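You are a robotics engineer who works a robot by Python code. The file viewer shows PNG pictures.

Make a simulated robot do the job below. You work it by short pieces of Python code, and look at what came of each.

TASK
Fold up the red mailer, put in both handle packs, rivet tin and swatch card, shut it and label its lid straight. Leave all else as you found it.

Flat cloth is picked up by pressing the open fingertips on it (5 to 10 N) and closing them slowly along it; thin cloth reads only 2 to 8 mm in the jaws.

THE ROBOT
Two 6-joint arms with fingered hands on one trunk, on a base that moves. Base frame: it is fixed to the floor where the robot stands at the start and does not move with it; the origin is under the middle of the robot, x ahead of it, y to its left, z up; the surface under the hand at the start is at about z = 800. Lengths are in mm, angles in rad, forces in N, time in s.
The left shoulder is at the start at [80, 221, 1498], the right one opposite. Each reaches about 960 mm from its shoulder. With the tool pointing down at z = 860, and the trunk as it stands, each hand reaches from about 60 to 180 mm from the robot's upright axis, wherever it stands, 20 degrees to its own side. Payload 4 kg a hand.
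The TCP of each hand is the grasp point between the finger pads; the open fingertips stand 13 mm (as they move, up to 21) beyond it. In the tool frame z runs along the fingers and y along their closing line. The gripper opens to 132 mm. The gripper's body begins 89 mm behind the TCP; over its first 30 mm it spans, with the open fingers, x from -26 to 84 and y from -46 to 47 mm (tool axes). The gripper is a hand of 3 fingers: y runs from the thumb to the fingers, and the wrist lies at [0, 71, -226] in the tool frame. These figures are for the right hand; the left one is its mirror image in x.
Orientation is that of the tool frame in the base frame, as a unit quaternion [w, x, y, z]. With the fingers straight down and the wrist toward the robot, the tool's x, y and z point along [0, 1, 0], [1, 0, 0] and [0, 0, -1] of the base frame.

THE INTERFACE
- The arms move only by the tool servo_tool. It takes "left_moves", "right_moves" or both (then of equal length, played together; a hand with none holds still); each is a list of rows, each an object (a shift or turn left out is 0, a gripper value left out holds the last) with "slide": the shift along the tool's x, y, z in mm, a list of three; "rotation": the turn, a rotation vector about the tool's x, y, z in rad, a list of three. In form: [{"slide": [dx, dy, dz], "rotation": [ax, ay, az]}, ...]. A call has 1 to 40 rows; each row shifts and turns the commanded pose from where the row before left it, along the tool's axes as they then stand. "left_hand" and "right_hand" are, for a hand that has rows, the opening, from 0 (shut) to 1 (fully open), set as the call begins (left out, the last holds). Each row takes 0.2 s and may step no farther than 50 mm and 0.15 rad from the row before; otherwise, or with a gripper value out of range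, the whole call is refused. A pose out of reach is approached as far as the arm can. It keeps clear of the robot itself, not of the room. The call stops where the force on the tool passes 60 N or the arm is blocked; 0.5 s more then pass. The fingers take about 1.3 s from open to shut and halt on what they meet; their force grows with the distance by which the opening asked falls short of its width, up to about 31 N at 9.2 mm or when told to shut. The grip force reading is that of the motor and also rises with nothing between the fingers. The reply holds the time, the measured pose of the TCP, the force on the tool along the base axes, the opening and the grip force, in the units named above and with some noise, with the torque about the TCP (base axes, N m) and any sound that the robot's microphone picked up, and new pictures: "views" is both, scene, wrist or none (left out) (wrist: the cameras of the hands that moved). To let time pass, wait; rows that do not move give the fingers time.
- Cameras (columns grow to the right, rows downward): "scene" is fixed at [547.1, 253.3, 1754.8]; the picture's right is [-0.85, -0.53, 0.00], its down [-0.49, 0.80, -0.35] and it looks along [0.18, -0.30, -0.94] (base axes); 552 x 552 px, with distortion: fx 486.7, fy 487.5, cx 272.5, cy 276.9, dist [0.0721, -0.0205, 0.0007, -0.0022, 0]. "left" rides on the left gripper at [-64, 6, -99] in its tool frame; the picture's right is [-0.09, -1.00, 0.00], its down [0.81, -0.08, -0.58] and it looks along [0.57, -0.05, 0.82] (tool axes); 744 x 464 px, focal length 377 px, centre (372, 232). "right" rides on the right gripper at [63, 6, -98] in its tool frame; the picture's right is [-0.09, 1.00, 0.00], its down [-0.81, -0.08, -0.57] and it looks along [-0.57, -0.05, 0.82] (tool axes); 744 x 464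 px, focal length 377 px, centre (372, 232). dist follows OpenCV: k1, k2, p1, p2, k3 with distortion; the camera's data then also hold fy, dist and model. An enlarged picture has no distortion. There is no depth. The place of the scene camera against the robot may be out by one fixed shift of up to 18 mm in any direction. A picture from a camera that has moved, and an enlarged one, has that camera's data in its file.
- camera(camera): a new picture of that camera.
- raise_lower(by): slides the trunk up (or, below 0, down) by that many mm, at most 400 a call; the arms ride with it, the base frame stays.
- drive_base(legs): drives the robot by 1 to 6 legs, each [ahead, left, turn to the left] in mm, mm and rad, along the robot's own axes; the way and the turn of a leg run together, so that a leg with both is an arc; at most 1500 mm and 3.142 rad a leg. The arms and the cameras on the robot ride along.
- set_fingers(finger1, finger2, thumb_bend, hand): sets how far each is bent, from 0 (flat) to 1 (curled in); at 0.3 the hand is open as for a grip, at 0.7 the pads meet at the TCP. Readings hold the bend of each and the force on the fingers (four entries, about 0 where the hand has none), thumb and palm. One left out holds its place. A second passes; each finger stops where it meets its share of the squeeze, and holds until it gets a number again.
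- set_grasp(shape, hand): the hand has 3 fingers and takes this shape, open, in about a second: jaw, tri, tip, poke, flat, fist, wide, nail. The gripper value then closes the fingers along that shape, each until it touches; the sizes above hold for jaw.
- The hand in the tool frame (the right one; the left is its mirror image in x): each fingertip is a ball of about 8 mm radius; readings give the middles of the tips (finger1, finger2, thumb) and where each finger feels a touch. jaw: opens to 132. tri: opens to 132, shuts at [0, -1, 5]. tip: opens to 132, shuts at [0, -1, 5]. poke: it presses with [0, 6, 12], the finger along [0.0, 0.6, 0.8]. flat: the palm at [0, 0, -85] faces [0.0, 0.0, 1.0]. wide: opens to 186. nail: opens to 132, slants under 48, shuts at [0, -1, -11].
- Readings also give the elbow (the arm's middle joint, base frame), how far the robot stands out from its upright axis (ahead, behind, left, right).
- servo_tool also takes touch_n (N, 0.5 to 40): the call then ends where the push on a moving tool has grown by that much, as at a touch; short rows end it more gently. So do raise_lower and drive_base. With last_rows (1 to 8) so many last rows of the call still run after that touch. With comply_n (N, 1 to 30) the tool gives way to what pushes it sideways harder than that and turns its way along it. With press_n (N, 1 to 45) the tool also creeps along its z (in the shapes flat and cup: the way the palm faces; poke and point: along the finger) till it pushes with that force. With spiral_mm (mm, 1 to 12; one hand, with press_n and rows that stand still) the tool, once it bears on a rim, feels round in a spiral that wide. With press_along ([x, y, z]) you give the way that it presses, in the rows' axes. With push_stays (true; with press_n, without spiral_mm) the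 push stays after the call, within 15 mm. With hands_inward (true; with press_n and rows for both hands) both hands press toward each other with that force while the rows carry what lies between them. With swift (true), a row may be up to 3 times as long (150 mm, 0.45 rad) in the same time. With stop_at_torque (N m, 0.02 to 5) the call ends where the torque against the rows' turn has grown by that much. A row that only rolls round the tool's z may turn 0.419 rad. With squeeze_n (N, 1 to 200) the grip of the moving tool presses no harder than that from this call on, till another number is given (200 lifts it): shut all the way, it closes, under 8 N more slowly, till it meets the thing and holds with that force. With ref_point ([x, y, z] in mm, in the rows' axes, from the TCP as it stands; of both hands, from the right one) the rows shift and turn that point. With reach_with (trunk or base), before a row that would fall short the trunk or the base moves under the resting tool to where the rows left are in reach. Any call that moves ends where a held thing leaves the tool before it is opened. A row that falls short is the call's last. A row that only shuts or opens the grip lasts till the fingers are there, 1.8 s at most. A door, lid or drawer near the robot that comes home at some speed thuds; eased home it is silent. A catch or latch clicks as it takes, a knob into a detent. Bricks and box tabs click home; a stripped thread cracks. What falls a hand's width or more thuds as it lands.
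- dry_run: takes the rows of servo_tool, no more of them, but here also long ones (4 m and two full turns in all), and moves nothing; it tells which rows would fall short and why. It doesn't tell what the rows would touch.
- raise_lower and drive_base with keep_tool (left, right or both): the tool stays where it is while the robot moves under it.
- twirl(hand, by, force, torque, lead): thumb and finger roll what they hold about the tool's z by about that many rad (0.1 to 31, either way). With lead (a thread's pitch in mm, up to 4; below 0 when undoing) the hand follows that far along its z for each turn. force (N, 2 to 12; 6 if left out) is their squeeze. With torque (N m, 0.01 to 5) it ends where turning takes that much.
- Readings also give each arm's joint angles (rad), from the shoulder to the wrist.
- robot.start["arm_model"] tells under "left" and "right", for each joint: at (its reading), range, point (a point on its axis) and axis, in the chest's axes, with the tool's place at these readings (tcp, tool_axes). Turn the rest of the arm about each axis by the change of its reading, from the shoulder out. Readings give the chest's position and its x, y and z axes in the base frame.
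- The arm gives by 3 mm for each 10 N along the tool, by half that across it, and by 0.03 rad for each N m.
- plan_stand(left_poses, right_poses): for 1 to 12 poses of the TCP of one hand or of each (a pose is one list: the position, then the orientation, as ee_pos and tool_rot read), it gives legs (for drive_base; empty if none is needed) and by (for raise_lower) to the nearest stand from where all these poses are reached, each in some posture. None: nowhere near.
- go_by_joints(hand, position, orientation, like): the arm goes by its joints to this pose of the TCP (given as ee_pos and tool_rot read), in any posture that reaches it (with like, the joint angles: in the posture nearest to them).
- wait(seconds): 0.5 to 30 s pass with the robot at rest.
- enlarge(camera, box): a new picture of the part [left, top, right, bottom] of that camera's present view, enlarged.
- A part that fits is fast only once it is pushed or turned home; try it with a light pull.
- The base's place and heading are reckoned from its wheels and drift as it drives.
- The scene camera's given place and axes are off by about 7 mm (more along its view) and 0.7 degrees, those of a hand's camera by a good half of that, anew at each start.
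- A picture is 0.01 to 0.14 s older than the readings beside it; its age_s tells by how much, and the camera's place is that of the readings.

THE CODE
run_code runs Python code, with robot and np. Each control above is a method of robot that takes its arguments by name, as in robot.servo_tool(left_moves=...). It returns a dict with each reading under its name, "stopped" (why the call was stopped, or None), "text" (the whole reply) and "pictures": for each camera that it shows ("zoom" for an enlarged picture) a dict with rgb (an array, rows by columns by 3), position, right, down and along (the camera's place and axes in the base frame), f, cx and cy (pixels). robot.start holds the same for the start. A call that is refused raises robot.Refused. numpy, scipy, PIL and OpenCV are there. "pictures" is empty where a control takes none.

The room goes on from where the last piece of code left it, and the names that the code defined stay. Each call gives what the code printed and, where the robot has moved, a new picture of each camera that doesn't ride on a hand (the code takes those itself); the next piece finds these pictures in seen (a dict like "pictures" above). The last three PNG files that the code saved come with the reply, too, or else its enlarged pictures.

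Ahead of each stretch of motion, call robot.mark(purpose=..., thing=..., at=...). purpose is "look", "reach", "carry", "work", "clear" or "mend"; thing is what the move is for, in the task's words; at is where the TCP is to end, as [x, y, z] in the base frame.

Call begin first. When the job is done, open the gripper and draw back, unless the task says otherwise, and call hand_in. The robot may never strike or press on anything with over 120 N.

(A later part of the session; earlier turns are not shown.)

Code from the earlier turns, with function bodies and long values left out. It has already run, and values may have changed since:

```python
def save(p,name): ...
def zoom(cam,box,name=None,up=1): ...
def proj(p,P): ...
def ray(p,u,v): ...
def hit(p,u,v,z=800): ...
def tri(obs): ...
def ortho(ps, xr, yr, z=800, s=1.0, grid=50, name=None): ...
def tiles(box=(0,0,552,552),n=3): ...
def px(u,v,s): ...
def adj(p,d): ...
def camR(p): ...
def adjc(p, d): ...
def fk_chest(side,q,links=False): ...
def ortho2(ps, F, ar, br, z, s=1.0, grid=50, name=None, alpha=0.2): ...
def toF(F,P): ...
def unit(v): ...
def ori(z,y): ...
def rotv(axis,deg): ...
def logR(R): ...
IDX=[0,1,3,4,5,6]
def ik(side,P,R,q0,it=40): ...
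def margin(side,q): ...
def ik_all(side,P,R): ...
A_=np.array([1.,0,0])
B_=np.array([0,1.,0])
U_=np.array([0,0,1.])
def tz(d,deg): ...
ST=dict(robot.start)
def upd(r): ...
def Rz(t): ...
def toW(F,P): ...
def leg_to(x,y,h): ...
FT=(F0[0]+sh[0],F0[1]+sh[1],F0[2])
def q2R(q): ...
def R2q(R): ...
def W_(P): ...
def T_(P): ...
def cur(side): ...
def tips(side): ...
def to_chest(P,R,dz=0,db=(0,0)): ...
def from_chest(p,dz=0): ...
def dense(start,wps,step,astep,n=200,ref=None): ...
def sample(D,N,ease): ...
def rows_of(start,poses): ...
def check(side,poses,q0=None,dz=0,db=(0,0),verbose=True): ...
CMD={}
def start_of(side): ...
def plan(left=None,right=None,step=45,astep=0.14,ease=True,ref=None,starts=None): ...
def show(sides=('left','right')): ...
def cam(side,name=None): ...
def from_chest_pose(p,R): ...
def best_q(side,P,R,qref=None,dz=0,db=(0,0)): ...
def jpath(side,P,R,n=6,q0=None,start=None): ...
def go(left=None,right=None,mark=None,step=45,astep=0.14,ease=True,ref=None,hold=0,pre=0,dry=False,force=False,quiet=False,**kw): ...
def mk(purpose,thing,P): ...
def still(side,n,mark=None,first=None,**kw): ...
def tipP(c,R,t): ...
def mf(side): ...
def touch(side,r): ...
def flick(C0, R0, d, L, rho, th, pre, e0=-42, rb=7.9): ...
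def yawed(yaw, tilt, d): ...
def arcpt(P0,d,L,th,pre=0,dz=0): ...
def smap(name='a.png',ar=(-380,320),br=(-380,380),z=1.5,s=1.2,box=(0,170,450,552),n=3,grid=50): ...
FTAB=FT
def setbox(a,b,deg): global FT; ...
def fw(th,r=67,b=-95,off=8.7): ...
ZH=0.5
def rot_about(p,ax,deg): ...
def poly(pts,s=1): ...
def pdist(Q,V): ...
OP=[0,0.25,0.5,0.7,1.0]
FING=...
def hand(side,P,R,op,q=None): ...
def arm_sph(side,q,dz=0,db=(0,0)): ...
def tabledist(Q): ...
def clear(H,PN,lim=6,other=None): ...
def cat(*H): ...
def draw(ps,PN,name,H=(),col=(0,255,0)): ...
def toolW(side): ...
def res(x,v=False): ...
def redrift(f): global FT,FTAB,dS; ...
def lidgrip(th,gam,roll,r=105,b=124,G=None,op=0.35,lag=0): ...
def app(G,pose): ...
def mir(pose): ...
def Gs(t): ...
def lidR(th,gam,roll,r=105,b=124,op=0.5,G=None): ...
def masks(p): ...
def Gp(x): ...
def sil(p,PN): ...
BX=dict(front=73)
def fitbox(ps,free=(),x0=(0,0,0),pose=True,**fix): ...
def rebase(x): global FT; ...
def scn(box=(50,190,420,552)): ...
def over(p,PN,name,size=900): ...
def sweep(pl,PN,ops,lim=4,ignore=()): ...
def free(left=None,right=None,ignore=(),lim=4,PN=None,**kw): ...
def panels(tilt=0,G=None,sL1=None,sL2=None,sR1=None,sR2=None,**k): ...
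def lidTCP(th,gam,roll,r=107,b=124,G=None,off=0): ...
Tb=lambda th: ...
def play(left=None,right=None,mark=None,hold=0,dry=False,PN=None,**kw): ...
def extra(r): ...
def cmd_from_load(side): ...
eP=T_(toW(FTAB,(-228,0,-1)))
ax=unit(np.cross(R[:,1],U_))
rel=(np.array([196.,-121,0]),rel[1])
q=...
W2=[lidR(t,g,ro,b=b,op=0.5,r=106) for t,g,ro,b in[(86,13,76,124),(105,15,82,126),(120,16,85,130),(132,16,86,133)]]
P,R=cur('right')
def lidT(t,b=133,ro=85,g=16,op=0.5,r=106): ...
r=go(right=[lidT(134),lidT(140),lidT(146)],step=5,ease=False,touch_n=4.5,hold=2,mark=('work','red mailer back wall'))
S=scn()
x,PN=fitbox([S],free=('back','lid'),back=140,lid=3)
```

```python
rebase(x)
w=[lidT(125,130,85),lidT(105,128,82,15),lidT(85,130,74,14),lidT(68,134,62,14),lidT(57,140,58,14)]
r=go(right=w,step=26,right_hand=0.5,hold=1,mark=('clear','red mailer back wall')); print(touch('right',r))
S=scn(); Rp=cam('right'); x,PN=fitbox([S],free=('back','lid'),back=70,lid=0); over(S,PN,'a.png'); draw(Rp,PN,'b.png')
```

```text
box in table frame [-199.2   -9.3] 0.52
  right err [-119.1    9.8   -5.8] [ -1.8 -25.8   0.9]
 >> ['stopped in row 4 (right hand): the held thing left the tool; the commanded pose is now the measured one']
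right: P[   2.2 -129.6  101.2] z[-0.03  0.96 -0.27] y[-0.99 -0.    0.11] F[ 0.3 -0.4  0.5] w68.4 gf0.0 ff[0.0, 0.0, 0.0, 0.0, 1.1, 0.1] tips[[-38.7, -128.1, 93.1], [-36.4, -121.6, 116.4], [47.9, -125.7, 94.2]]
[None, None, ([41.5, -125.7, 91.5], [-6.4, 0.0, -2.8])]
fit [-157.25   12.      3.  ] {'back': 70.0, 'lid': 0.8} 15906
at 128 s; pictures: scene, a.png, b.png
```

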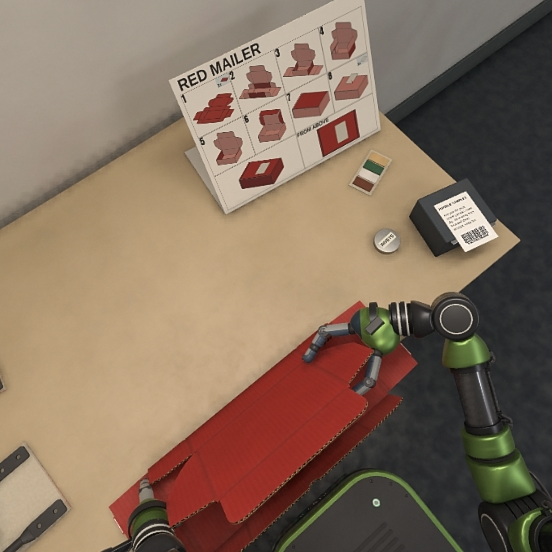

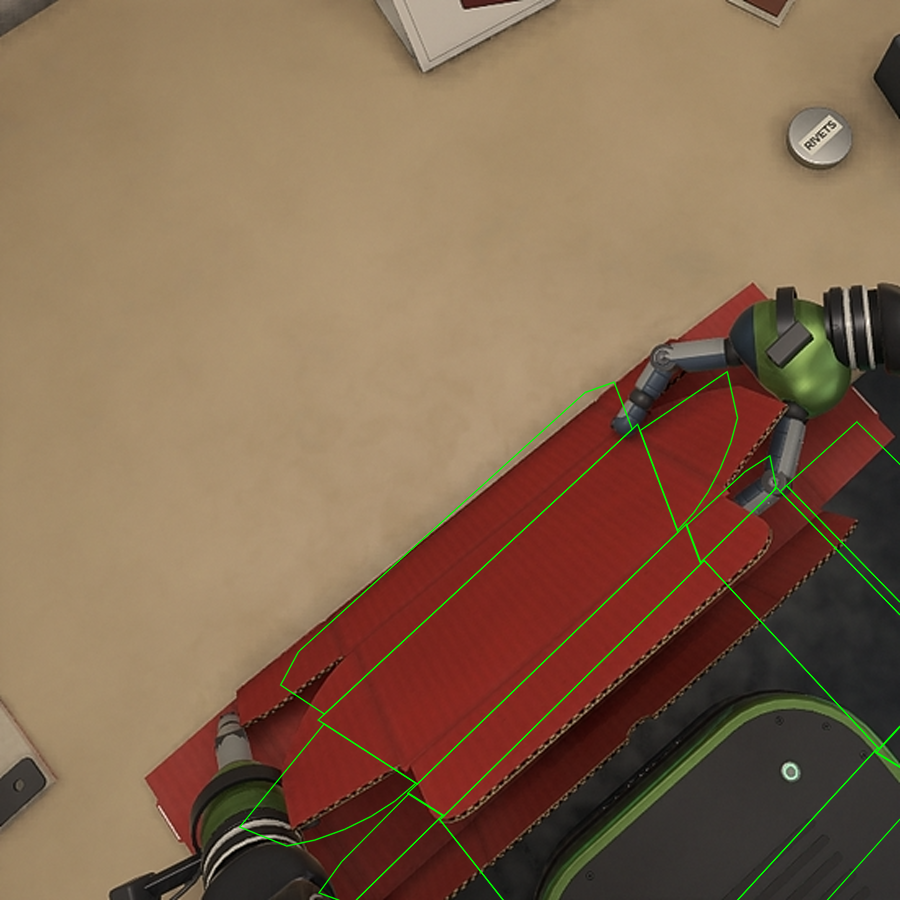

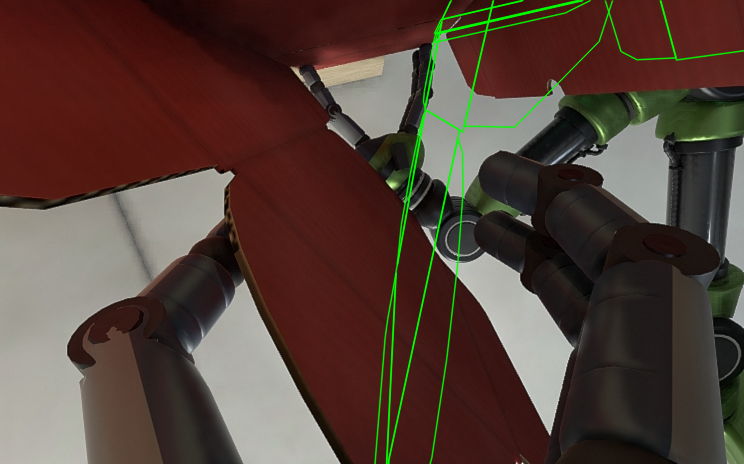

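```python
w=[lidT(105,128,82,15),lidT(85,130,74,14),lidT(68,134,62,14),lidT(57,140,58,14)]
r=go(right=w,step=26,hold=1,mark=('clear','red mailer back wall')); print(touch('right',r))
S=scn(); Rp=cam('right')
if not r['stopped']:
    x,PN=fitbox([S],free=('back','lid'),back=70,lid=0); over(S,PN,'a.png'); draw(Rp,PN,'b.png')
```

```text
right err [ 0.7  2.7 -2.6] [0.  0.1 0.3]
right: P[ 122.1 -136.6  104.4] z[-0.13  0.97 -0.2 ] y[-0.85 -0.    0.53] F[ 0.1 -0.3 -0.4] w65.8 gf0.1 ff[0.0, 0.1, 0.0, 0.0, 0.1, 0.0] tips[[80.3, -135.1, 114.4], [92.6, -128.2, 134.7], [156.9, -132.8, 80.8]]
[]
fit [0.5  1.   0.15] {'back': 61.0, 'lid': 0.4} 2966
at 131 s; pictures: scene, a.png, b.png
```

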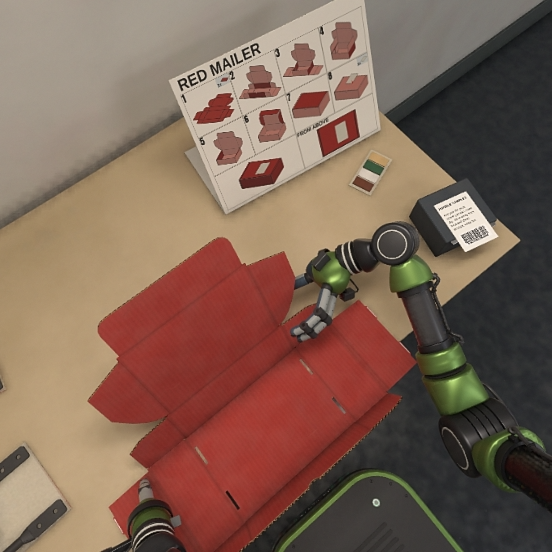

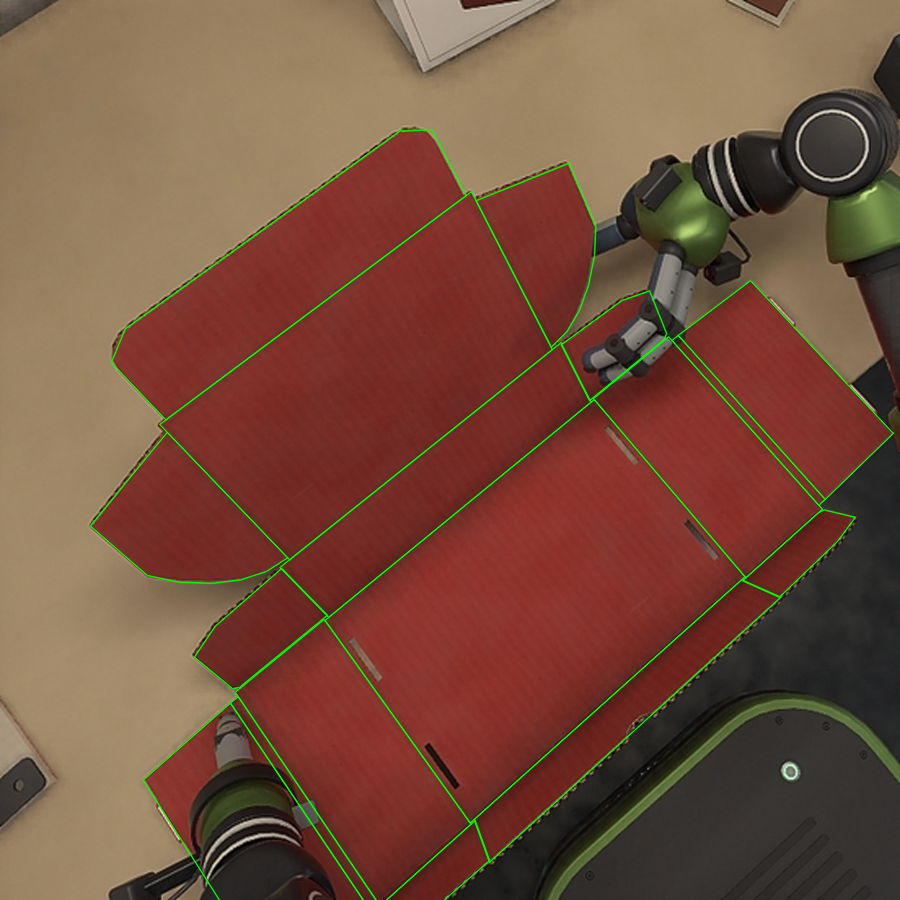

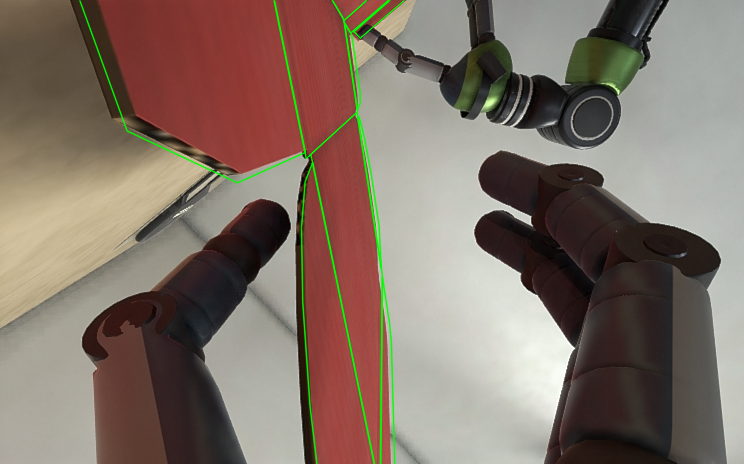

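```python
rebase(x); BX.update(back=61,lid=0); eP=T_(toW(FTAB,(-228,0,-1))); eD=unit(T_(toW(FTAB,(-228,100,-1)))-eP)
Tf=lambda th: rot_about((-90,0,ZH),B_,th)
def earpt(which,th,phi,s=64,r=42,off=9.3):
    # ball centre on the outer face of a RIGHT ear
    Te=rot_about((0,-131,ZH),-A_,phi)
    if which=='B': return (Tb(th)@Te@np.array([90+r,-131-s,ZH-off,1]))[:3]
    return (Tf(th)@Te@np.array([-90-r,-131-s,ZH-off,1]))[:3]
def sideR(tilt,roll=0,yaw=0):  # pointing +b, 'tilt' below the horizontal; y=-a rolled up by 'roll'
    z=np.array([0,np.cos(np.radians(tilt)),-np.sin(np.radians(tilt))]); R=ori(z,-A_); return rotv(U_,yaw)@rotv(z,roll)@R
TH5=np.array([0,-41,3.]); FG5=np.array([0,41,3.])
RB=sideR(32,14); print(RB[:,1],RB[:,0])
stB=[(61,0,70),(73,15,66),(74,45,64),(68,75,64),(60,100,64),(54,122,64),(46,140,64)]
WB=[tipP(earpt('B',th,ph,s),RB,TH5) for th,ph,s in stB]
q=np.array(ST['right_joint angles'])
for (th,ph,s),p in zip(stB,WB):
    q,e=ik('right',*to_chest(*p),q); print(th,ph,p[0].round(0),round(e,1),q.round(2),clear(hand('right',*p,0.5),panels(front=73,back=th,eBR=ph),7))
RFr=sideR(38,0)
stF=[(73,0,70),(85,15,66),(85,45,64),(79,75,64),(72,100,64),(66,122,64),(58,140,64)]
WF=[tipP(earpt('F',th,ph,s,r=46),RFr,FG5) for th,ph,s in stF]
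for (th,ph,s),p in zip(stF,WF):
    q,e=ik('right',*to_chest(*p),q); print(th,ph,p[0].round(0),round(e,1),q.round(2),clear(hand('right',*p,0.5),panels(front=th,back=61,eBR=73,eFR=ph),7))
```

```text
box in table frame [-198.7   -8.3] 0.67
[-0.97   0.128  0.205] [-0.242 -0.514 -0.823]
61 0 [  79. -198.   43.] 0.0 [ 0.4   0.15  0.    1.78  0.89 -1.44 -2.84] {'thM-earBR': 3.7, 'thD-earBR': 0.8, 'thT-earBR': 0.5}
73 15 [  55. -194.   53.] 0.0 [ 0.42  0.09  0.    1.87  0.89 -1.48 -2.81] {'thD-earBR': 2.3, 'thT-earBR': 0.1}
74 45 [  25. -180.   62.] 0.0 [ 0.42  0.02  0.    1.99  0.89 -1.51 -2.78] {'thD-earBR': 3.7, 'thT-earBR': -0.3}
68 75 [  11. -154.   72.] 0.0 [ 0.36 -0.03  0.    2.08  0.86 -1.49 -2.72] {'thD-earBR': 3.9, 'thT-earBR': -0.6}
60 100 [  15. -126.   79.] 0.0 [ 0.28 -0.04  0.    2.11  0.82 -1.46 -2.66] {'thD-earBR': 3.4, 'thT-earBR': -0.7}
54 122 [  27. -102.   79.] 0.0 [ 0.21 -0.03  0.    2.09  0.78 -1.41 -2.61] {'thD-earBR': 2.7, 'thT-earBR': -0.7}
46 140 [ 45. -85.  74.] 0.0 [ 0.15  0.    0.    2.04  0.75 -1.36 -2.59] {'thD-earBR': 2.0, 'thT-earBR': -0.6}
73 0 [ -71. -203.   44.] 64.6 [ 0.62 -0.19  0.    2.16  1.05 -1.61 -3.  ] {'f1D-earFR': 3.9, 'f1T-earFR': 3.1, 'f2M-earFR': 3.4, 'f2D-earFR': -1.6, 'f2T-earFR': -2.4}
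85 15 [ -45. -200.   49.] 47.3 [ 0.56 -0.13  0.    2.13  1.03 -1.58 -3.  ] {'f1D-earFR': 5.3, 'f1T-earFR': 2.8, 'f2D-earFR': -0.1, 'f2T-earFR': -2.7}
85 45 [ -14. -185.   52.] 28.3 [ 0.47 -0.08  0.    2.08  0.99 -1.51 -3.  ] {'f1T-earFR': 5.5, 'f2D-earFR': -2.2, 'f2T-earFR': -6.1}
79 75 [   1. -159.   59.] 3.2 [ 0.38 -0.07  0.    2.09  0.94 -1.46 -3.  ] {'f2D-earFR': -4.2, 'f2T-earFR': -8.1, 'thD-earBR': -2.1, 'thT-earBR': -5.7}
72 100 [  -2. -131.   66.] 0.0 [ 0.3  -0.1   0.    2.14  0.9  -1.42 -2.95] {'f1T-earFR': 6.2, 'f2D-earFR': -3.9, 'f2T-earFR': -7.4, 'thM-earBR': -9.3, 'thD-earBR': -2.6}
66 122 [ -14. -107.   68.] 0.0 [ 0.24 -0.14  0.    2.19  0.87 -1.38 -2.91] {'f1D-earFR': 6.3, 'f1T-earFR': 3.6, 'f2D-earFR': -2.1, 'f2T-earFR': -4.8, 'thP-earBR': 5.2, 'thM-earBR': 1.2}
58 140 [-32. -90.  67.] 0.0 [ 0.2  -0.2   0.    2.25  0.84 -1.35 -2.89] {'f1D-earFR': 2.4, 'f1T-earFR': 0.4, 'f2D-earFR': 0.6, 'f2T-earFR': -1.5}
at 131 s; pictures: none, as the robot has not moved
```

```python
P,R=start_of('right'); nB=np.array([-np.sin(np.radians(61)),0,np.cos(np.radians(61))])
w=[(P+[-8,-45,-15],sideR(22,24)),(WB[0][0]-nB*9,RB)]
free(right=w,step=30,mark=('reach','red mailer ear'),lim=2)
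r=go(right=WB,step=17,hold=2,mark=('work','red mailer ear')); print(mf('right'),touch('right',r))
S=scn(); Rp=cam('right'); x,PN=fitbox([S],free=('back',),back=50,eBR=138); over(S,PN,'a.png'); draw(Rp,PN,'b.png')
```

```text
right err [ 0.5 -0.2  0.2] [-0.2  0.1 -0.3]
right: P[  87.1 -198.5   38.6] z[ 0.    0.85 -0.53] y[-0.97  0.13  0.21] F[0.7 1.4 0.2] w65.8 gf0.0 ff[0.1, 0.0, 0.1, 0.0, 0.0, 0.1] tips[[44.5, -195.5, 33.8], [50.3, -181.9, 53.7], [127.7, -201.2, 27.4]]
  right err [ 0.3 -1.4 -0.1] [-0.1  0.2 -0.3]
right: P[ 45.  -86.7  74.1] z[ 0.    0.85 -0.53] y[-0.97  0.13  0.21] F[ 0.3 -0.4  0.7] w65.8 gf0.1 ff[0.0, 0.0, 0.0, 0.1, 0.7, 0.1] tips[[2.4, -83.6, 69.4], [8.2, -70.1, 89.3], [86.6, -89.2, 63.8]]
[-0.11 -0.2   0.47] [None, None, ([90.0, -82.4, 54.0], [3.4, 6.8, -9.8])]
fit [1.5  0.5  0.15] {'back': 48.1} 3557
at 136 s; pictures: scene, a.png, b.png
```

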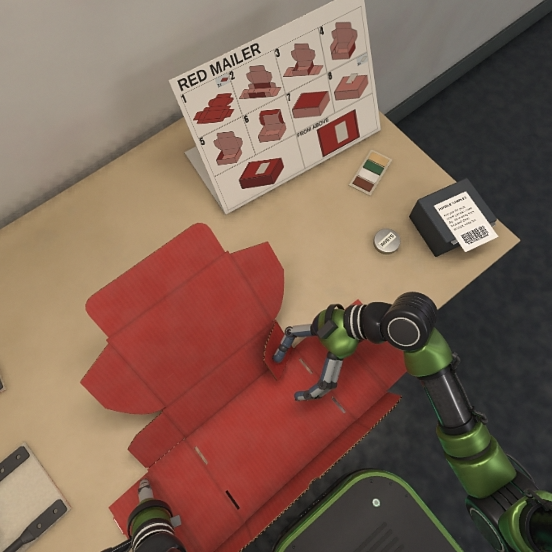

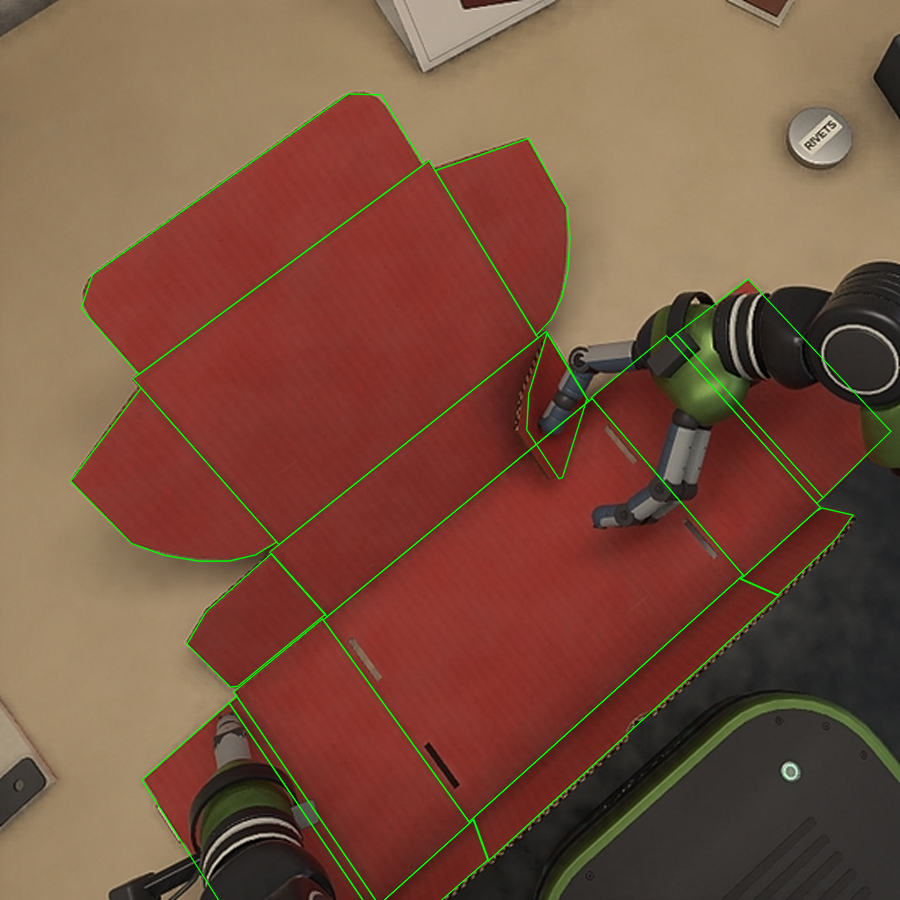

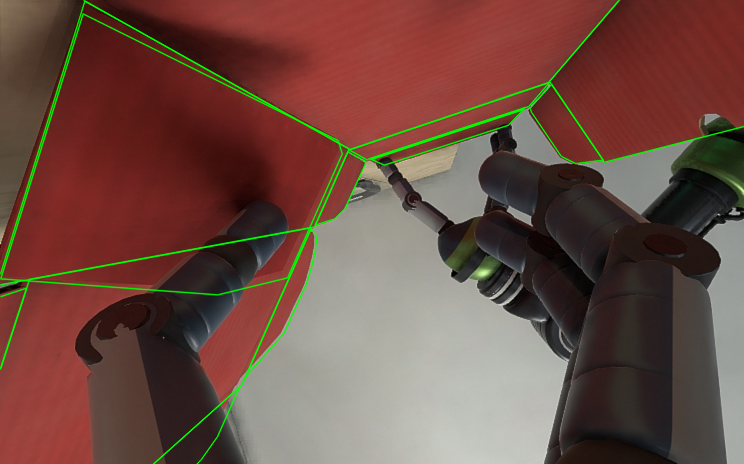

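```python
rebase(x)
def earang(which,c,th,side=-1):
    c=np.array(c,float)*[1,-side,1]
    p=np.linalg.inv(Tb(th) if which=='B' else Tf(th))@np.r_[c,1]; d=np.array([-(p[1]+131),p[2]-ZH]); return round(np.degrees(np.arctan2(d[1],d[0])+1.3/np.linalg.norm(d)),1),round(np.linalg.norm(d),1)
r=go(right=[tipP(earpt('B',46,148,62,off=12),RB,TH5),tipP(earpt('B',44,157,62,off=12),RB,TH5)],step=8,hold=2,mark=('work','red mailer ear')); t=touch('right',r); print(mf('right'),t)
S=scn(); x,PN=fitbox([S],free=('back',),back=46,eBR=150); print(earang('B',t[2][0],x[3]))
```

```text
box in table frame [-197.2   -7.8] 0.82
  right err [ 0.3  1.1 -1.5] [-0.5 -0.4  0.2]
right: P[ 56.2 -74.8  63.5] z[ 0.    0.84 -0.54] y[-0.97  0.13  0.2 ] F[-0.3 -0.2 -0.5] w65.0 gf0.0 ff[0.1, 0.0, 0.0, 0.0, 0.5, 0.1] tips[[13.7, -72.1, 58.4], [19.2, -58.4, 78.2], [97.4, -76.6, 53.5]]
[0.04 0.   0.52] [None, None, ([99.4, -71.9, 42.9], [2.1, 4.7, -10.5])]
fit [-0.5  0.   0. ] {'back': 47.5} 3687
(np.float64(161.0), np.float64(63.0))
at 137 s; pictures: scene, 371_zoom.png
```

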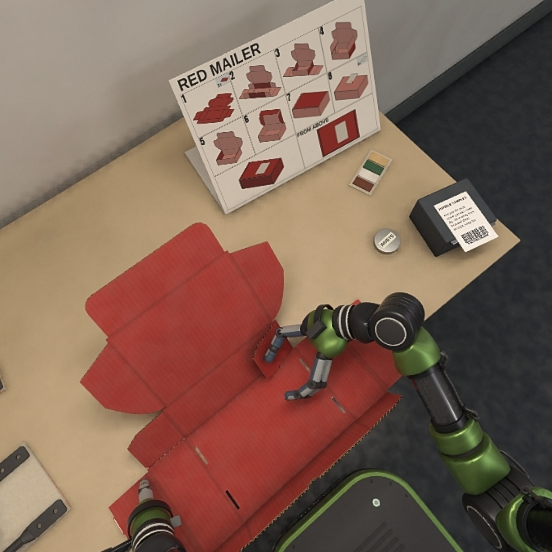

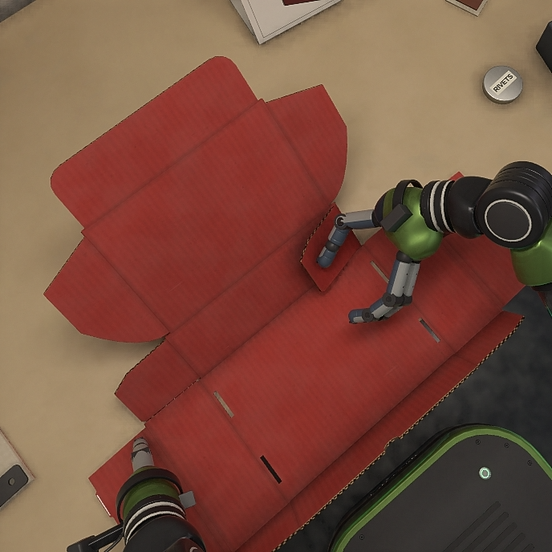

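```python
w=[tipP(earpt('B',th,ph,s),RB,TH5) for th,ph,s in[(52,130,64),(58,100,66),(61,70,70),(61,50,76)]]
r=go(right=w,step=28,mark=('clear','red mailer ear')); print(touch('right',r))
S=scn((180,250,400,470)); Rp=cam('right'); x,PN=fitbox([S],free=('back',),back=60,eBR=92); over(S,PN,'a.png'); draw(Rp,PN,'b.png')
```

```text
right err [-0.2  1.  -0.3] [-0.1 -0.3  0.2]
right: P[  24.7 -183.2   72.3] z[ 0.    0.85 -0.53] y[-0.97  0.13  0.2 ] F[-0.1  0.3  0.6] w66.0 gf0.0 ff[0.0, 0.1, 0.0, 0.0, 0.0, 0.0] tips[[-17.9, -180.5, 67.2], [-12.3, -166.9, 87.1], [65.7, -185.1, 60.9]]
[]
fit [-0.25 -1.5   0.  ] {'back': 45.0} 2960
at 139 s; pictures: scene, a.png, b.png
```

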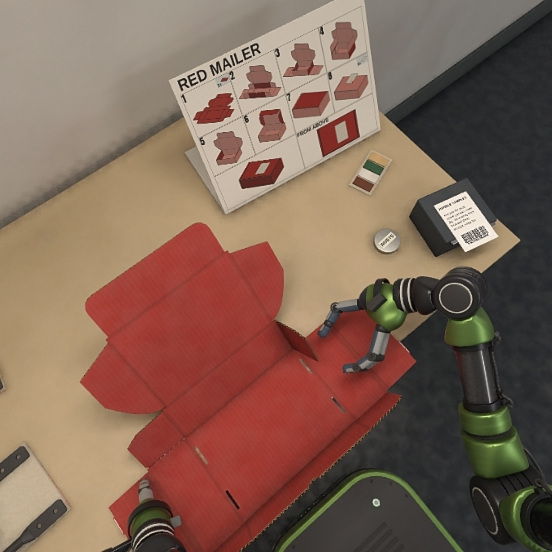

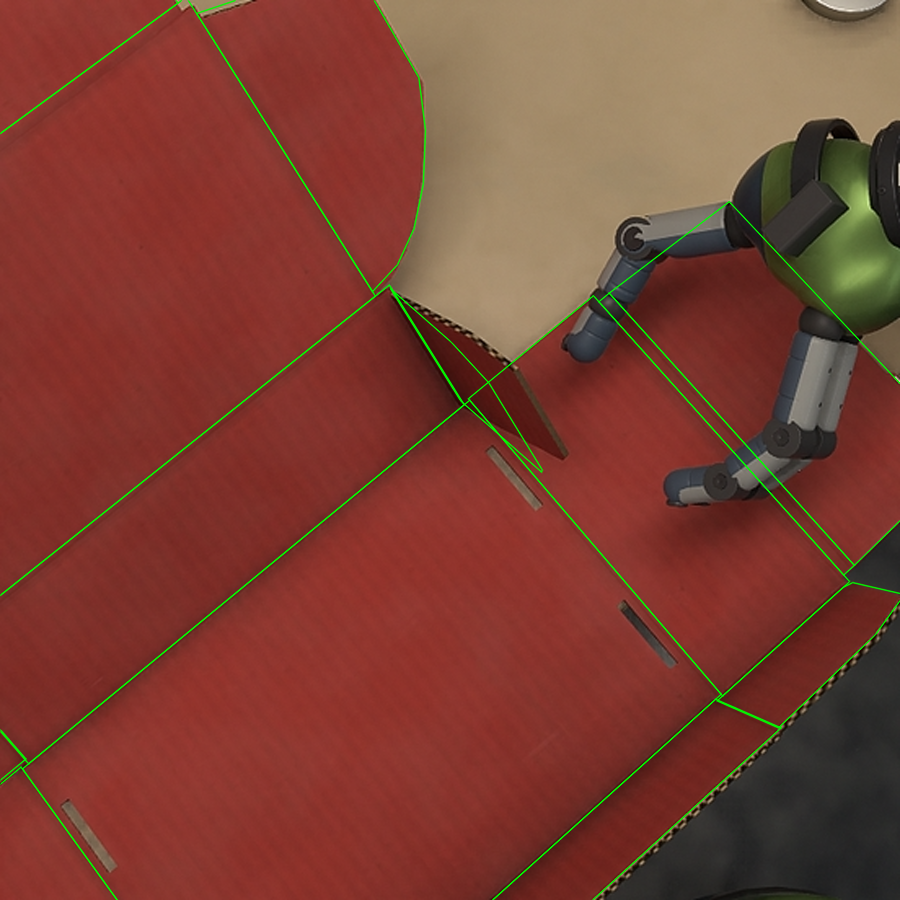

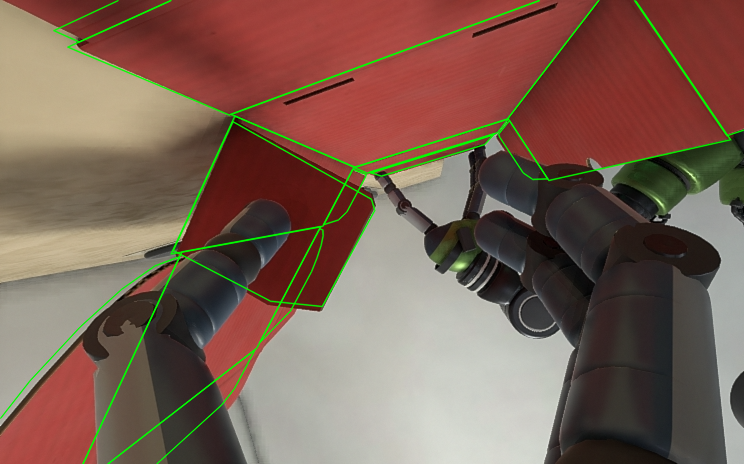

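```python
S=scn(); x,PN=fitbox([S],free=('back','lid'),back=47,eBR=80)
r=upd(robot.wait(seconds=2))
S=scn(); x,PN=fitbox([S],free=('back','lid'),back=47,eBR=80); over(S,PN,'a.png')
```

```text
fit [-1.  0.  0.] {'back': 46.2, 'lid': 1.5} 2748
fit [-1.  0.  0.] {'back': 46.2, 'lid': 1.5} 2762
at 141 s; pictures: scene, a.png
```

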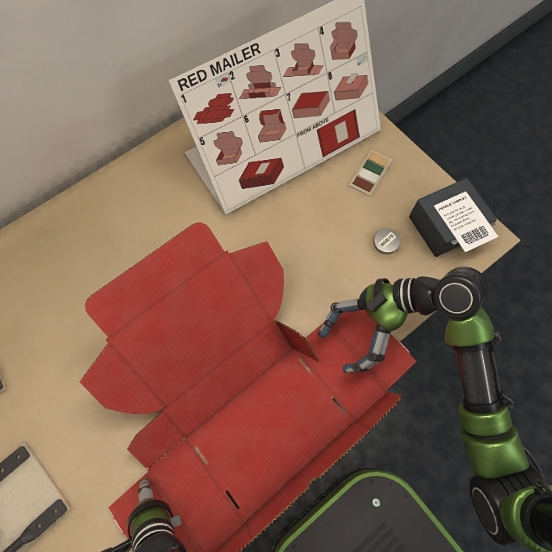

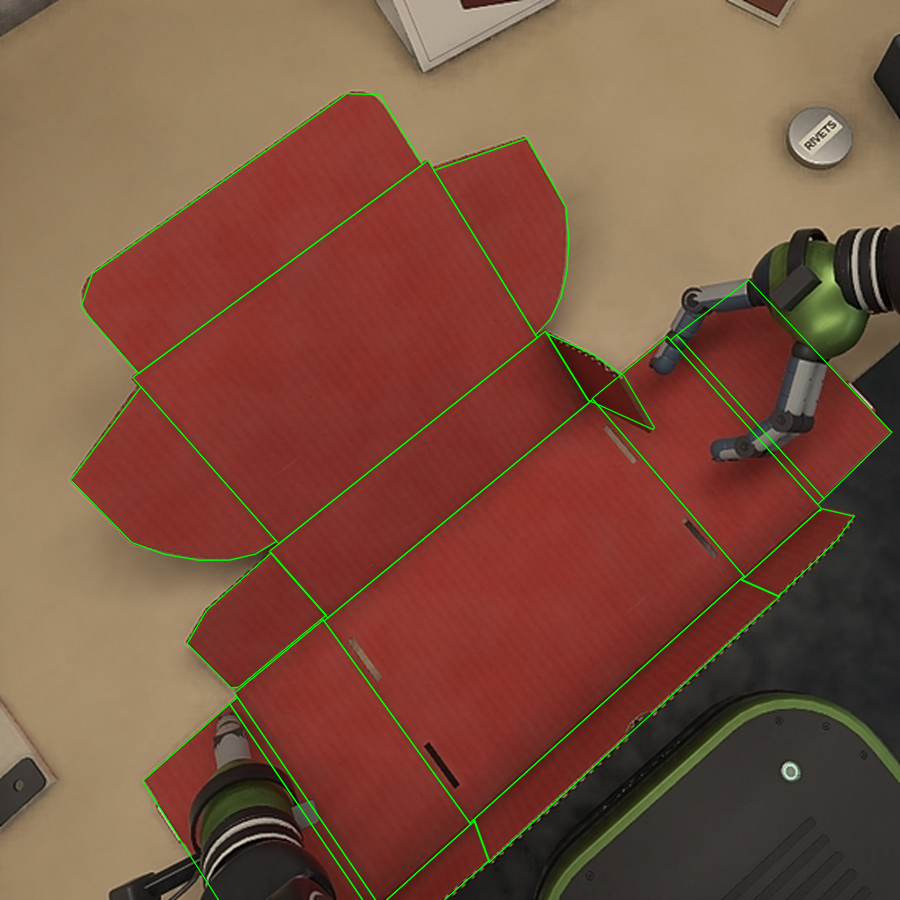

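```python
BX.update(back=46.5,lid=1,eBR=80)
w1=[lidT(40,188,42,20,r=96),lidT(39,140,42,14,r=104)]
print(sweep(plan(right=w1,step=35),panels(**BX),{},4))
w2=[lidT(50,134,50,14),lidT(68,134,62,14),lidT(57,138,56,14)]
for t,p in zip((50,68,57),w2): print(t,clear(hand('right',*p,0.5),panels(**{**BX,'back':t}),5))
TH7=np.array([0,-54.5,4.])
stF=[(73,0,70,50,22),(82,15,66,50,20),(82,45,64,52,18),(78,75,64,55,15),(73,100,62,58,10),(68,125,60,60,6),(63,145,58,60,2)]
WF=[tipP(earpt('F',th,ph,s,r=46,off=10),sideR(ti,ro),TH7) for th,ph,s,ti,ro in stF]
q=np.array(ST['right_joint angles'])
for (th,ph,s,ti,ro),p in zip(stF,WF):
    q,e=ik('right',*to_chest(*p),q); print(th,ph,p[0].round(0),round(e,1),q.round(2),clear(hand('right',*p,0.7),panels(**{**BX,'back':61,'front':th,'eFR':ph}),7))
```

```text
{}
50 {'thT-lid': 2.6, 'thD-flapR': 2.5, 'thT-flapR': 0.6}
68 {'thT-lid': 2.6, 'thD-flapR': 2.6, 'thT-flapR': 0.6}
57 {'thD-flapR': 2.5, 'thT-flapR': 0.6}
73 0 [-164. -188.   58.] 0.0 [ 0.59 -0.44  0.    2.56  0.64 -1.69 -2.92] {'thM-earFR': -5.7, 'thD-earFR': -10.0, 'thT-earFR': 1.5}
82 15 [-140. -186.   62.] 0.0 [ 0.52 -0.38  0.    2.52  0.63 -1.68 -2.88] {'thM-earFR': -2.0, 'thD-earFR': -3.9, 'thT-earFR': 1.2}
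82 45 [-110. -173.   65.] 0.1 [ 0.39 -0.31  0.    2.5   0.56 -1.64 -2.81] {'thD-earFR': 1.6, 'thT-earFR': 0.8}
78 75 [ -94. -148.   69.] 0.0 [ 0.23 -0.29  0.    2.5   0.46 -1.59 -2.76] {'thD-earFR': 2.7, 'thT-earFR': 0.4}
73 100 [ -97. -124.   71.] 0.0 [ 0.11 -0.31  0.    2.53  0.4  -1.54 -2.76] {'thD-earFR': 3.3, 'thT-earFR': 0.2}
68 125 [-111. -102.   70.] 3.3 [-0.01 -0.36  0.    2.57  0.34 -1.48 -2.76] {'thD-earFR': 3.7, 'thT-earFR': 0.0}
63 145 [-128.  -90.   65.] 18.7 [-0.05 -0.43  0.    2.57  0.36 -1.41 -2.8 ] {'thD-earFR': 4.0, 'thT-earFR': -0.1}
at 141 s; pictures: none, as the robot has not moved
```

```python
def Tside(t1,psi,s1=None):
    s1=psi/2 if s1 is None else s1
    T1=rot_about((0,-135,ZH),-A_,t1); return T1, T1@rot_about((0,-217,ZH),-A_,s1)@rot_about((0,-224,ZH),-A_,psi-s1)
def pinchS(t1,psi,rho=52,a=-70,gam=8):
    g=np.radians(gam); return app(Tside(t1,psi)[1],(np.array([a,-224-rho,ZH]),ori((np.cos(g),np.sin(g),0),U_)))
def wrap(t1,psi,a=-5,r1=62,rho=60,o1=9.5,o2=9.5):
    T1,T3=Tside(t1,psi); c1=(T1@[a,-135-r1,ZH-o1,1])[:3]; c2=(T3@[a,-224-rho,ZH-o2,1])[:3]
    y=unit(c2-c1); z=np.cross(-A_,y); d=np.linalg.norm(c2-c1)
    return ((c1+c2)/2-z*4.5,ori(z,y)),float(np.interp(d/2,FING[:,2,0],OP))
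TH10=np.array([0,-74.8,4.8])
stF=[(73,0,70,50,22,1.),(82,15,66,50,20,1.),(82,45,64,52,18,1.),(78,75,64,55,15,1.),(73,100,62,58,10,1.),(68,125,60,60,6,1.),(66,140,58,60,2,1.)]
WF=[tipP(earpt('F',th,ph,s,r=46,off=10),sideR(ti,ro),TH10) for th,ph,s,ti,ro,op in stF]
PF=[(0,0),(0,30),(0,60),(0,90),(0,120),(0,140),(2,158),(20,115),(42,80),(62,55),(32,78)]
SQ=[(32,80),(50,82),(70,85),(90,90),(90,120),(90,150),(90,178)]
H1a=(np.array([8.,55,14.]),yawed(128,0,A_))
def chain(side,poses,dz,db,qref):
    q=best_q(side,*poses[0],qref=qref,dz=dz,db=db)
    if q is None: return None
    ps=plan(**{side:poses[1:]},starts={side:poses[0]},step=25,astep=0.1,ease=False)[side][1] if len(poses)>1 else []
    w,mm,qs=check(side,[poses[0]]+ps,q0=q,dz=dz,db=db,verbose=False); qs=np.array(qs)
    return round(float(w),1),round(float(mm),2),'dq',round(float(np.abs(np.diff(qs,axis=0)).max()),2) if len(qs)>1 else 0,qs[0].round(1)[IDX].tolist(),qs[-1].round(1)[IDX].tolist()
for db in(0,-70,-130):
  for dz in(100,170,240):
    print(db,dz,'H1',chain('left',[H1a],dz,(db,0),[0,0,0,2,0,-1.3,2.7])[:2])
    print('    ear',chain('right',WF,dz,(db,0),[.4,0,0,2,.8,-1.5,-2.8]))
    print('    pre',chain('right',[pinchS(*s_) for s_ in PF],dz,(db,0),[.4,-.5,0,2,0,-.5,-.5]))
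    print('    sqz',chain('right',[wrap(*s_)[0] for s_ in SQ],dz,(db,0),[.4,0,0,2,.8,-1.5,-2]))
```

```text
0 100 H1 (0.0, 0.42)
    ear (0.0, 0.1, 'dq', 0.13, [0.6, -0.6, 2.3, -2.5, 1.4, -0.0], [-0.0, -0.6, 2.4, -2.7, 1.1, 0.2])
    pre (0.1, 0.3, 'dq', 0.53, [0.8, -0.6, 1.8, 0.9, -0.9, -1.5], [-0.8, -0.6, 1.9, -1.7, -1.6, -0.1])
    sqz (134.3, 0.0, 'dq', 0.12, [0.5, 0.2, 1.4, 0.8, -1.9, -2.0], [-0.7, 0.3, 1.1, -1.5, -2.0, -1.4])
0 170 H1 (0.0, 0.5)
    ear (116.1, 0.0, 'dq', 0.12, [0.6, -0.6, 2.1, 0.7, -1.3, 3.0], [-0.0, -0.6, 2.2, 0.5, -0.9, 3.0])
    pre (0.1, 0.2, 'dq', 1.04, [0.8, -0.5, 1.5, 1.1, -0.8, -1.7], [-0.8, -0.5, 1.7, -1.7, -1.6, 0.1])
    sqz (108.2, 0.0, 'dq', 0.2, [0.5, 0.2, 1.1, 0.7, -1.8, -2.1], [-0.7, 0.5, 0.6, -1.3, -2.0, -1.0])
0 240 H1 (0.0, 0.6)
    ear (70.9, 0.0, 'dq', 0.12, [0.6, -0.5, 1.9, 0.7, -1.1, 2.9], [-0.0, -0.5, 1.9, 0.6, -0.7, 3.0])
    pre (935.5, 0.0, 'dq', 0.81, [0.8, -0.3, 1.2, 1.3, -0.7, -2.0], [0.3, -0.7, 1.6, 2.9, -0.0, -3.0])
    sqz (50.2, 0.0, 'dq', 0.3, [0.5, 0.4, 0.6, 0.7, -1.5, -2.4], [-0.7, 0.5, 0.4, -1.2, -2.0, -0.8])
-70 100 H1 (0.0, 0.48)
    ear (0.0, 0.04, 'dq', 0.09, [0.4, -0.4, 2.2, 0.6, -1.4, -3.0], [-0.0, -0.4, 2.2, 0.4, -1.2, -2.9])
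    pre (0.2, 0.44, 'dq', 0.27, [0.6, -0.5, 1.7, 0.8, -0.7, -1.2], [-0.6, -0.5, 1.9, -1.8, -1.3, -0.1])
    sqz (83.6, 0.0, 'dq', 0.16, [0.4, 0.3, 1.1, 0.8, -1.8, -2.0], [-0.6, 0.5, 0.7, -1.5, -2.0, -1.3])
-70 170 H1 (0.0, 0.57)
    ear (0.0, 0.13, 'dq', 0.09, [0.4, -0.4, 2.0, -2.5, 1.2, 0.1], [-0.0, -0.4, 2.1, -2.7, 1.0, 0.1])
    pre (0.2, 0.35, 'dq', 0.45, [0.6, -0.4, 1.4, 1.0, -0.6, -1.4], [-0.6, -0.4, 1.6, -1.8, -1.3, 0.1])
    sqz (51.4, 0.0, 'dq', 0.22, [0.4, 0.5, 0.7, 0.8, -1.6, -2.2], [-0.6, 0.5, 0.6, -1.4, -2.0, -1.1])
-70 240 H1 (0.1, 0.69)
    ear (0.0, 0.19, 'dq', 0.1, [0.4, -0.4, 1.8, -2.5, 1.1, -0.1], [-0.0, -0.4, 1.8, -2.6, 0.8, -0.0])
    pre (1779.4, 0.0, 'dq', 2.62, [0.6, -0.2, 1.1, 1.4, -0.5, -1.8], [-0.8, 2.2, 0.0, -1.1, -1.8, 3.0])
    sqz None
-130 100 H1 (0.0, 0.54)
    ear (0.0, 0.08, 'dq', 0.08, [0.3, -0.2, 2.1, 0.5, -1.4, -2.9], [-0.0, -0.2, 2.1, 0.4, -1.2, -2.9])
    pre (0.0, 0.37, 'dq', 0.2, [0.4, -0.3, 1.6, 0.7, -0.7, -1.0], [-0.4, -0.4, 1.8, -1.8, -1.1, -0.1])
    sqz (26.4, 0.0, 'dq', 0.46, [0.4, 0.6, 0.8, 0.8, -1.7, -2.0], [-0.6, 0.9, 0.2, -1.4, -2.0, -1.0])
-130 170 H1 (0.2, 0.64)
    ear (4.5, 0.0, 'dq', 0.08, [0.3, -0.3, 1.9, 0.6, -1.2, -3.0], [-0.0, -0.2, 1.9, 0.4, -1.0, -3.0])
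    pre (0.2, 0.35, 'dq', 0.32, [0.4, -0.2, 1.4, 0.9, -0.5, -1.3], [-0.4, -0.3, 1.5, -1.9, -1.2, 0.1])
    sqz None
-130 240 H1 (0.0, 0.78)
    ear (0.1, 0.18, 'dq', 0.1, [0.3, -0.2, 1.7, -2.5, 1.0, 0.0], [-0.0, -0.2, 1.7, -2.6, 0.8, 0.0])
    pre (59.0, 0.0, 'dq', 0.86, [0.4, -0.1, 1.0, 1.4, -0.4, -1.8], [-0.4, -0.2, 1.2, -1.9, -1.3, 0.3])
    sqz None
at 141 s; pictures: none, as the robot has not moved
```

```python
def wrap(t1,psi,tilt,a=-5,rho=58,o1=9.3,o2=9.0):
    T1,T3=Tside(t1,psi); c2=(T3@[a,-224-rho,ZH-o2,1])[:3]; R=yawed(90,tilt,B_); y=R[:,1]
    n1=T1[:3,2]; p1=(T1@[a,-135,ZH-o1,1])[:3]; d=((c2-p1)@n1)/(y@n1); c1=c2-y*d
    return ((c1+c2)/2-R[:,2]*4.5,R),float(np.interp(d/2,FING[:,2,0],OP)),float(np.linalg.norm(c1-p1))
SQ=[(32,80,84),(50,82,66),(70,85,44),(90,90,22),(90,105,10),(90,120,2),(90,150,0),(90,178,0)]
for s_ in SQ:
    p,op,r1=wrap(*s_); print(s_,p[0].round(0),round(op,2),round(r1),clear(hand('right',*p,op),panels(front=80,back=75,eFR=90,eBR=90,sR1=s_[0],sR2=s_[1]),4,other=hand('left',*H1a,1.0)))
for s_ in PF:
    p=pinchS(*s_); print(s_,p[0].round(0),{k:v for k,v in clear(hand('right',*p,0.03),panels(front=73,back=61,eFR=85,eBR=80,sR1=s_[0],sR2=s_[1]),8).items() if not(k[2] in 'TD' and 'innerR' in k)})
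stF=[(73,0,70,50,26,-12),(82,15,66,50,24,-12),(82,45,64,52,20,-10),(78,75,64,55,15,-8),(73,100,62,58,10,-6),(68,125,60,60,6,-4),(66,140,58,60,4,-4)]
WF=[tipP(earpt('F',th,ph,s,r=46,off=10),sideR(ti,ro,ya),TH10) for th,ph,s,ti,ro,ya in stF]
for db in(0,-50,-90):
  for dz in(60,110,160):
    print(db,dz,'ear',chain('right',WF,dz,(db,0),[.4,0,0,2,.8,-1.5,-2.8])[:4],'pre',chain('right',[pinchS(*s_) for s_ in PF],dz,(db,0),[.4,-.5,0,2,0,-.5,-.5])[:4],'sqz',chain('right',[wrap(*s_)[0] for s_ in SQ],dz,(db,0),[.4,0,0,2,.8,-1.5,-2]))
```

```text
(32, 80, 84) [  -5. -202.   70.] 0.46 72 {'thT-outerR': 0.4, 'f1T-innerR': 0.2, 'f2T-innerR': 0.2}
(50, 82, 66) [  -5. -175.   86.] 0.47 70 {'thT-outerR': 0.4, 'f1T-innerR': 0.3, 'f2T-innerR': 0.3}
(70, 85, 44) [  -5. -143.   93.] 0.47 70 {'thT-outerR': 0.4, 'f1T-innerR': 0.3, 'f2T-innerR': 0.3}
(90, 90, 22) [  -5. -110.   86.] 0.47 67 {'thT-outerR': 0.3, 'f1T-innerR': 0.3, 'f2T-innerR': 0.3}
(90, 105, 10) [  -5. -108.   78.] 0.44 67 {'thD-outerR': 3.2, 'thT-outerR': 0.2, 'f1T-innerR': 0.1, 'f2T-innerR': 0.1}
(90, 120, 2) [  -5. -109.   68.] 0.41 62 {'thD-outerR': 2.6, 'thT-outerR': 0.2, 'f1T-innerR': 0.0, 'f2T-innerR': 0.0}
(90, 150, 0) [  -5. -118.   43.] 0.29 38 {'thD-outerR': 3.1, 'thT-outerR': 0.2, 'f1T-innerR': -0.3, 'f2T-innerR': -0.3}
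(90, 178, 0) [  -5. -131.   29.] 0.09 24 {'thD-outerR': 3.6, 'thT-outerR': 0.2, 'f1D-innerR': 3.4, 'f1T-innerR': -0.1, 'f2D-innerR': 3.4, 'f2T-innerR': -0.1}
(0, 0) [ -70. -276.    0.] {}
(0, 30) [ -70. -269.   28.] {}
(0, 60) [ -70. -249.   49.] {}
(0, 90) [ -70. -222.   57.] {}
(0, 120) [ -70. -195.   52.] {}
(0, 140) [ -70. -180.   41.] {'f2M-front': 2.5, 'f2M-earFR': 2.9, 'f1M-outerR': 1.3, 'f1D-outerR': 3.2}
(2, 158) [ -70. -169.   28.] {'f2M-base': 0.1, 'f2D-base': 4.0, 'f2M-front': 1.6, 'f2D-front': 7.8, 'f2M-earFR': 2.0, 'f2D-earFR': 4.7, 'f1M-outerR': -7.1, 'f1D-outerR': -9.6, 'f1T-outerR': 3.3, 'f2M-outerR': -5.9, 'f2D-outerR': -3.1}
(20, 115) [ -70. -177.   72.] {'f2P-front': 4.5, 'f2M-front': -4.8, 'f2P-earFR': 4.7, 'f2M-earFR': -4.5, 'f2D-earFR': 4.7}
(42, 80) [ -70. -169.  106.] {'f1P-front': 5.9, 'f1M-front': -2.6, 'f1P-earFR': 7.3, 'f1M-earFR': -1.1}
(62, 55) [ -70. -150.  126.] {}
(32, 78) [ -70. -189.   99.] {}
0 60 ear (0.0, 0.05, 'dq', 0.1) pre (0.1, 0.32, 'dq', 0.4) sqz None
0 110 ear (0.0, 0.18, 'dq', 0.1) pre (0.1, 0.3, 'dq', 0.57) sqz (61.7, 0.0, 'dq', 0.11, [0.5, 0.1, 1.4, 0.7, -1.9, -2.0], [-0.4, 0.1, 1.8, -0.7, -2.0, -1.5])
0 160 ear (0.1, 0.11, 'dq', 0.1) pre (0.1, 0.22, 'dq', 0.93) sqz (2.9, 0.0, 'dq', 0.13, [0.5, 0.2, 1.2, 0.7, -1.8, -2.1], [-0.4, 0.1, 1.6, -0.7, -1.9, -1.4])
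-50 60 ear (0.0, 0.12, 'dq', 0.07) pre (0.1, 0.48, 'dq', 0.25) sqz (97.1, 0.0, 'dq', 0.12, [0.4, 0.3, 1.4, 0.7, -2.0, -1.8], [-0.4, 0.2, 1.7, -0.8, -2.0, -1.6])
-50 110 ear (0.0, 0.23, 'dq', 0.07) pre (0.2, 0.48, 'dq', 0.33) sqz (34.0, 0.0, 'dq', 0.12, [0.4, 0.3, 1.3, 0.7, -1.9, -1.9], [-0.4, 0.2, 1.6, -0.7, -2.0, -1.5])
-50 160 ear (0.0, 0.18, 'dq', 0.07) pre (0.1, 0.35, 'dq', 0.49) sqz (0.0, 0.05, 'dq', 0.15, [0.4, 0.3, 1.0, 0.7, -1.7, -2.1], [-0.4, 0.2, 1.5, -0.7, -1.9, -1.4])
-90 60 ear (0.1, 0.19, 'dq', 0.06) pre (0.0, 0.43, 'dq', 0.2) sqz (69.8, 0.0, 'dq', 0.11, [0.4, 0.4, 1.3, 0.7, -1.9, -1.8], [-0.3, 0.3, 1.6, -0.8, -2.0, -1.6])
-90 110 ear (0.2, 0.23, 'dq', 0.06) pre (0.1, 0.41, 'dq', 0.26) sqz (9.3, 0.0, 'dq', 0.13, [0.4, 0.4, 1.1, 0.7, -1.8, -2.0], [-0.3, 0.3, 1.5, -0.7, -1.9, -1.5])
-90 160 ear (0.0, 0.18, 'dq', 0.06) pre (0.1, 0.41, 'dq', 0.35) sqz (0.1, 0.09, 'dq', 0.18, [0.4, 0.4, 0.8, 0.7, -1.6, -2.1], [-0.3, 0.3, 1.3, -0.7, -1.8, -1.4])
at 141 s; pictures: none, as the robot has not moved
```

```python
free(right=w1,step=35,mark=('reach','red mailer back wall'),quiet=True)
r=go(right=w2,step=16,mark=('work','red mailer back wall'))
S=scn(); x,PN=fitbox([S],free=('back',),back=60,lid=1); rebase(x); BX['back']=x[3]
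cmd_from_load('left'); PL,RL=start_of('left'); P,R=start_of('right')
wl=[(PL+[0,-6,32],RL),((10,150,48),yawed(143,0,A_)),(H1a[0]+[0,0,14],H1a[1])]
wr=[(P+[-10,-85,0],R),((30,-262,100),sideR(35,24,-6)),((-70,-268,85),sideR(46,26,-12))]
free(left=wl,right=wr,ignore=('l:thT-inner','l:f1T-inner','l:f2T-inner','l:thT-spine','l:thD-inner','l:thD-spine','l:f2D-inner','thT-flapR','thD-flapR','l:thT-table','T-outerL'),mark=('reach','red mailer ear'),dry=True);
```

```text
right err [-1.1  1.6 -0.4] [-0.2 -0.3  0.1]
right: P[ 121.1 -135.8  107.8] z[-0.14  0.97 -0.2 ] y[-0.83 -0.    0.56] F[ 0.8 -0.2 -0.2] w65.4 gf0.0 ff[0.0, 0.1, 0.0, 0.0, 0.1, 0.1] tips[[79.7, -134.1, 119.1], [92.6, -127.1, 139.0], [155.2, -131.3, 84.2]]
fit [-0.25  0.    0.15] {'back': 61.1} 2672
box in table frame [-197.5   -7.8] 0.97
 left: n=9 ik err 0.0 margin 0.24 jump 0.08 q_end [-0.34  0.05  0.    2.13  0.34 -1.57  2.71]
 right: n=9 ik err 0.0 margin 0.20 jump 0.17 q_end [ 0.66 -0.11  0.    2.36  0.6  -1.77 -2.65]
DRY ['every row is in reach']
at 145 s; pictures: scene, 386_zoom.png
```

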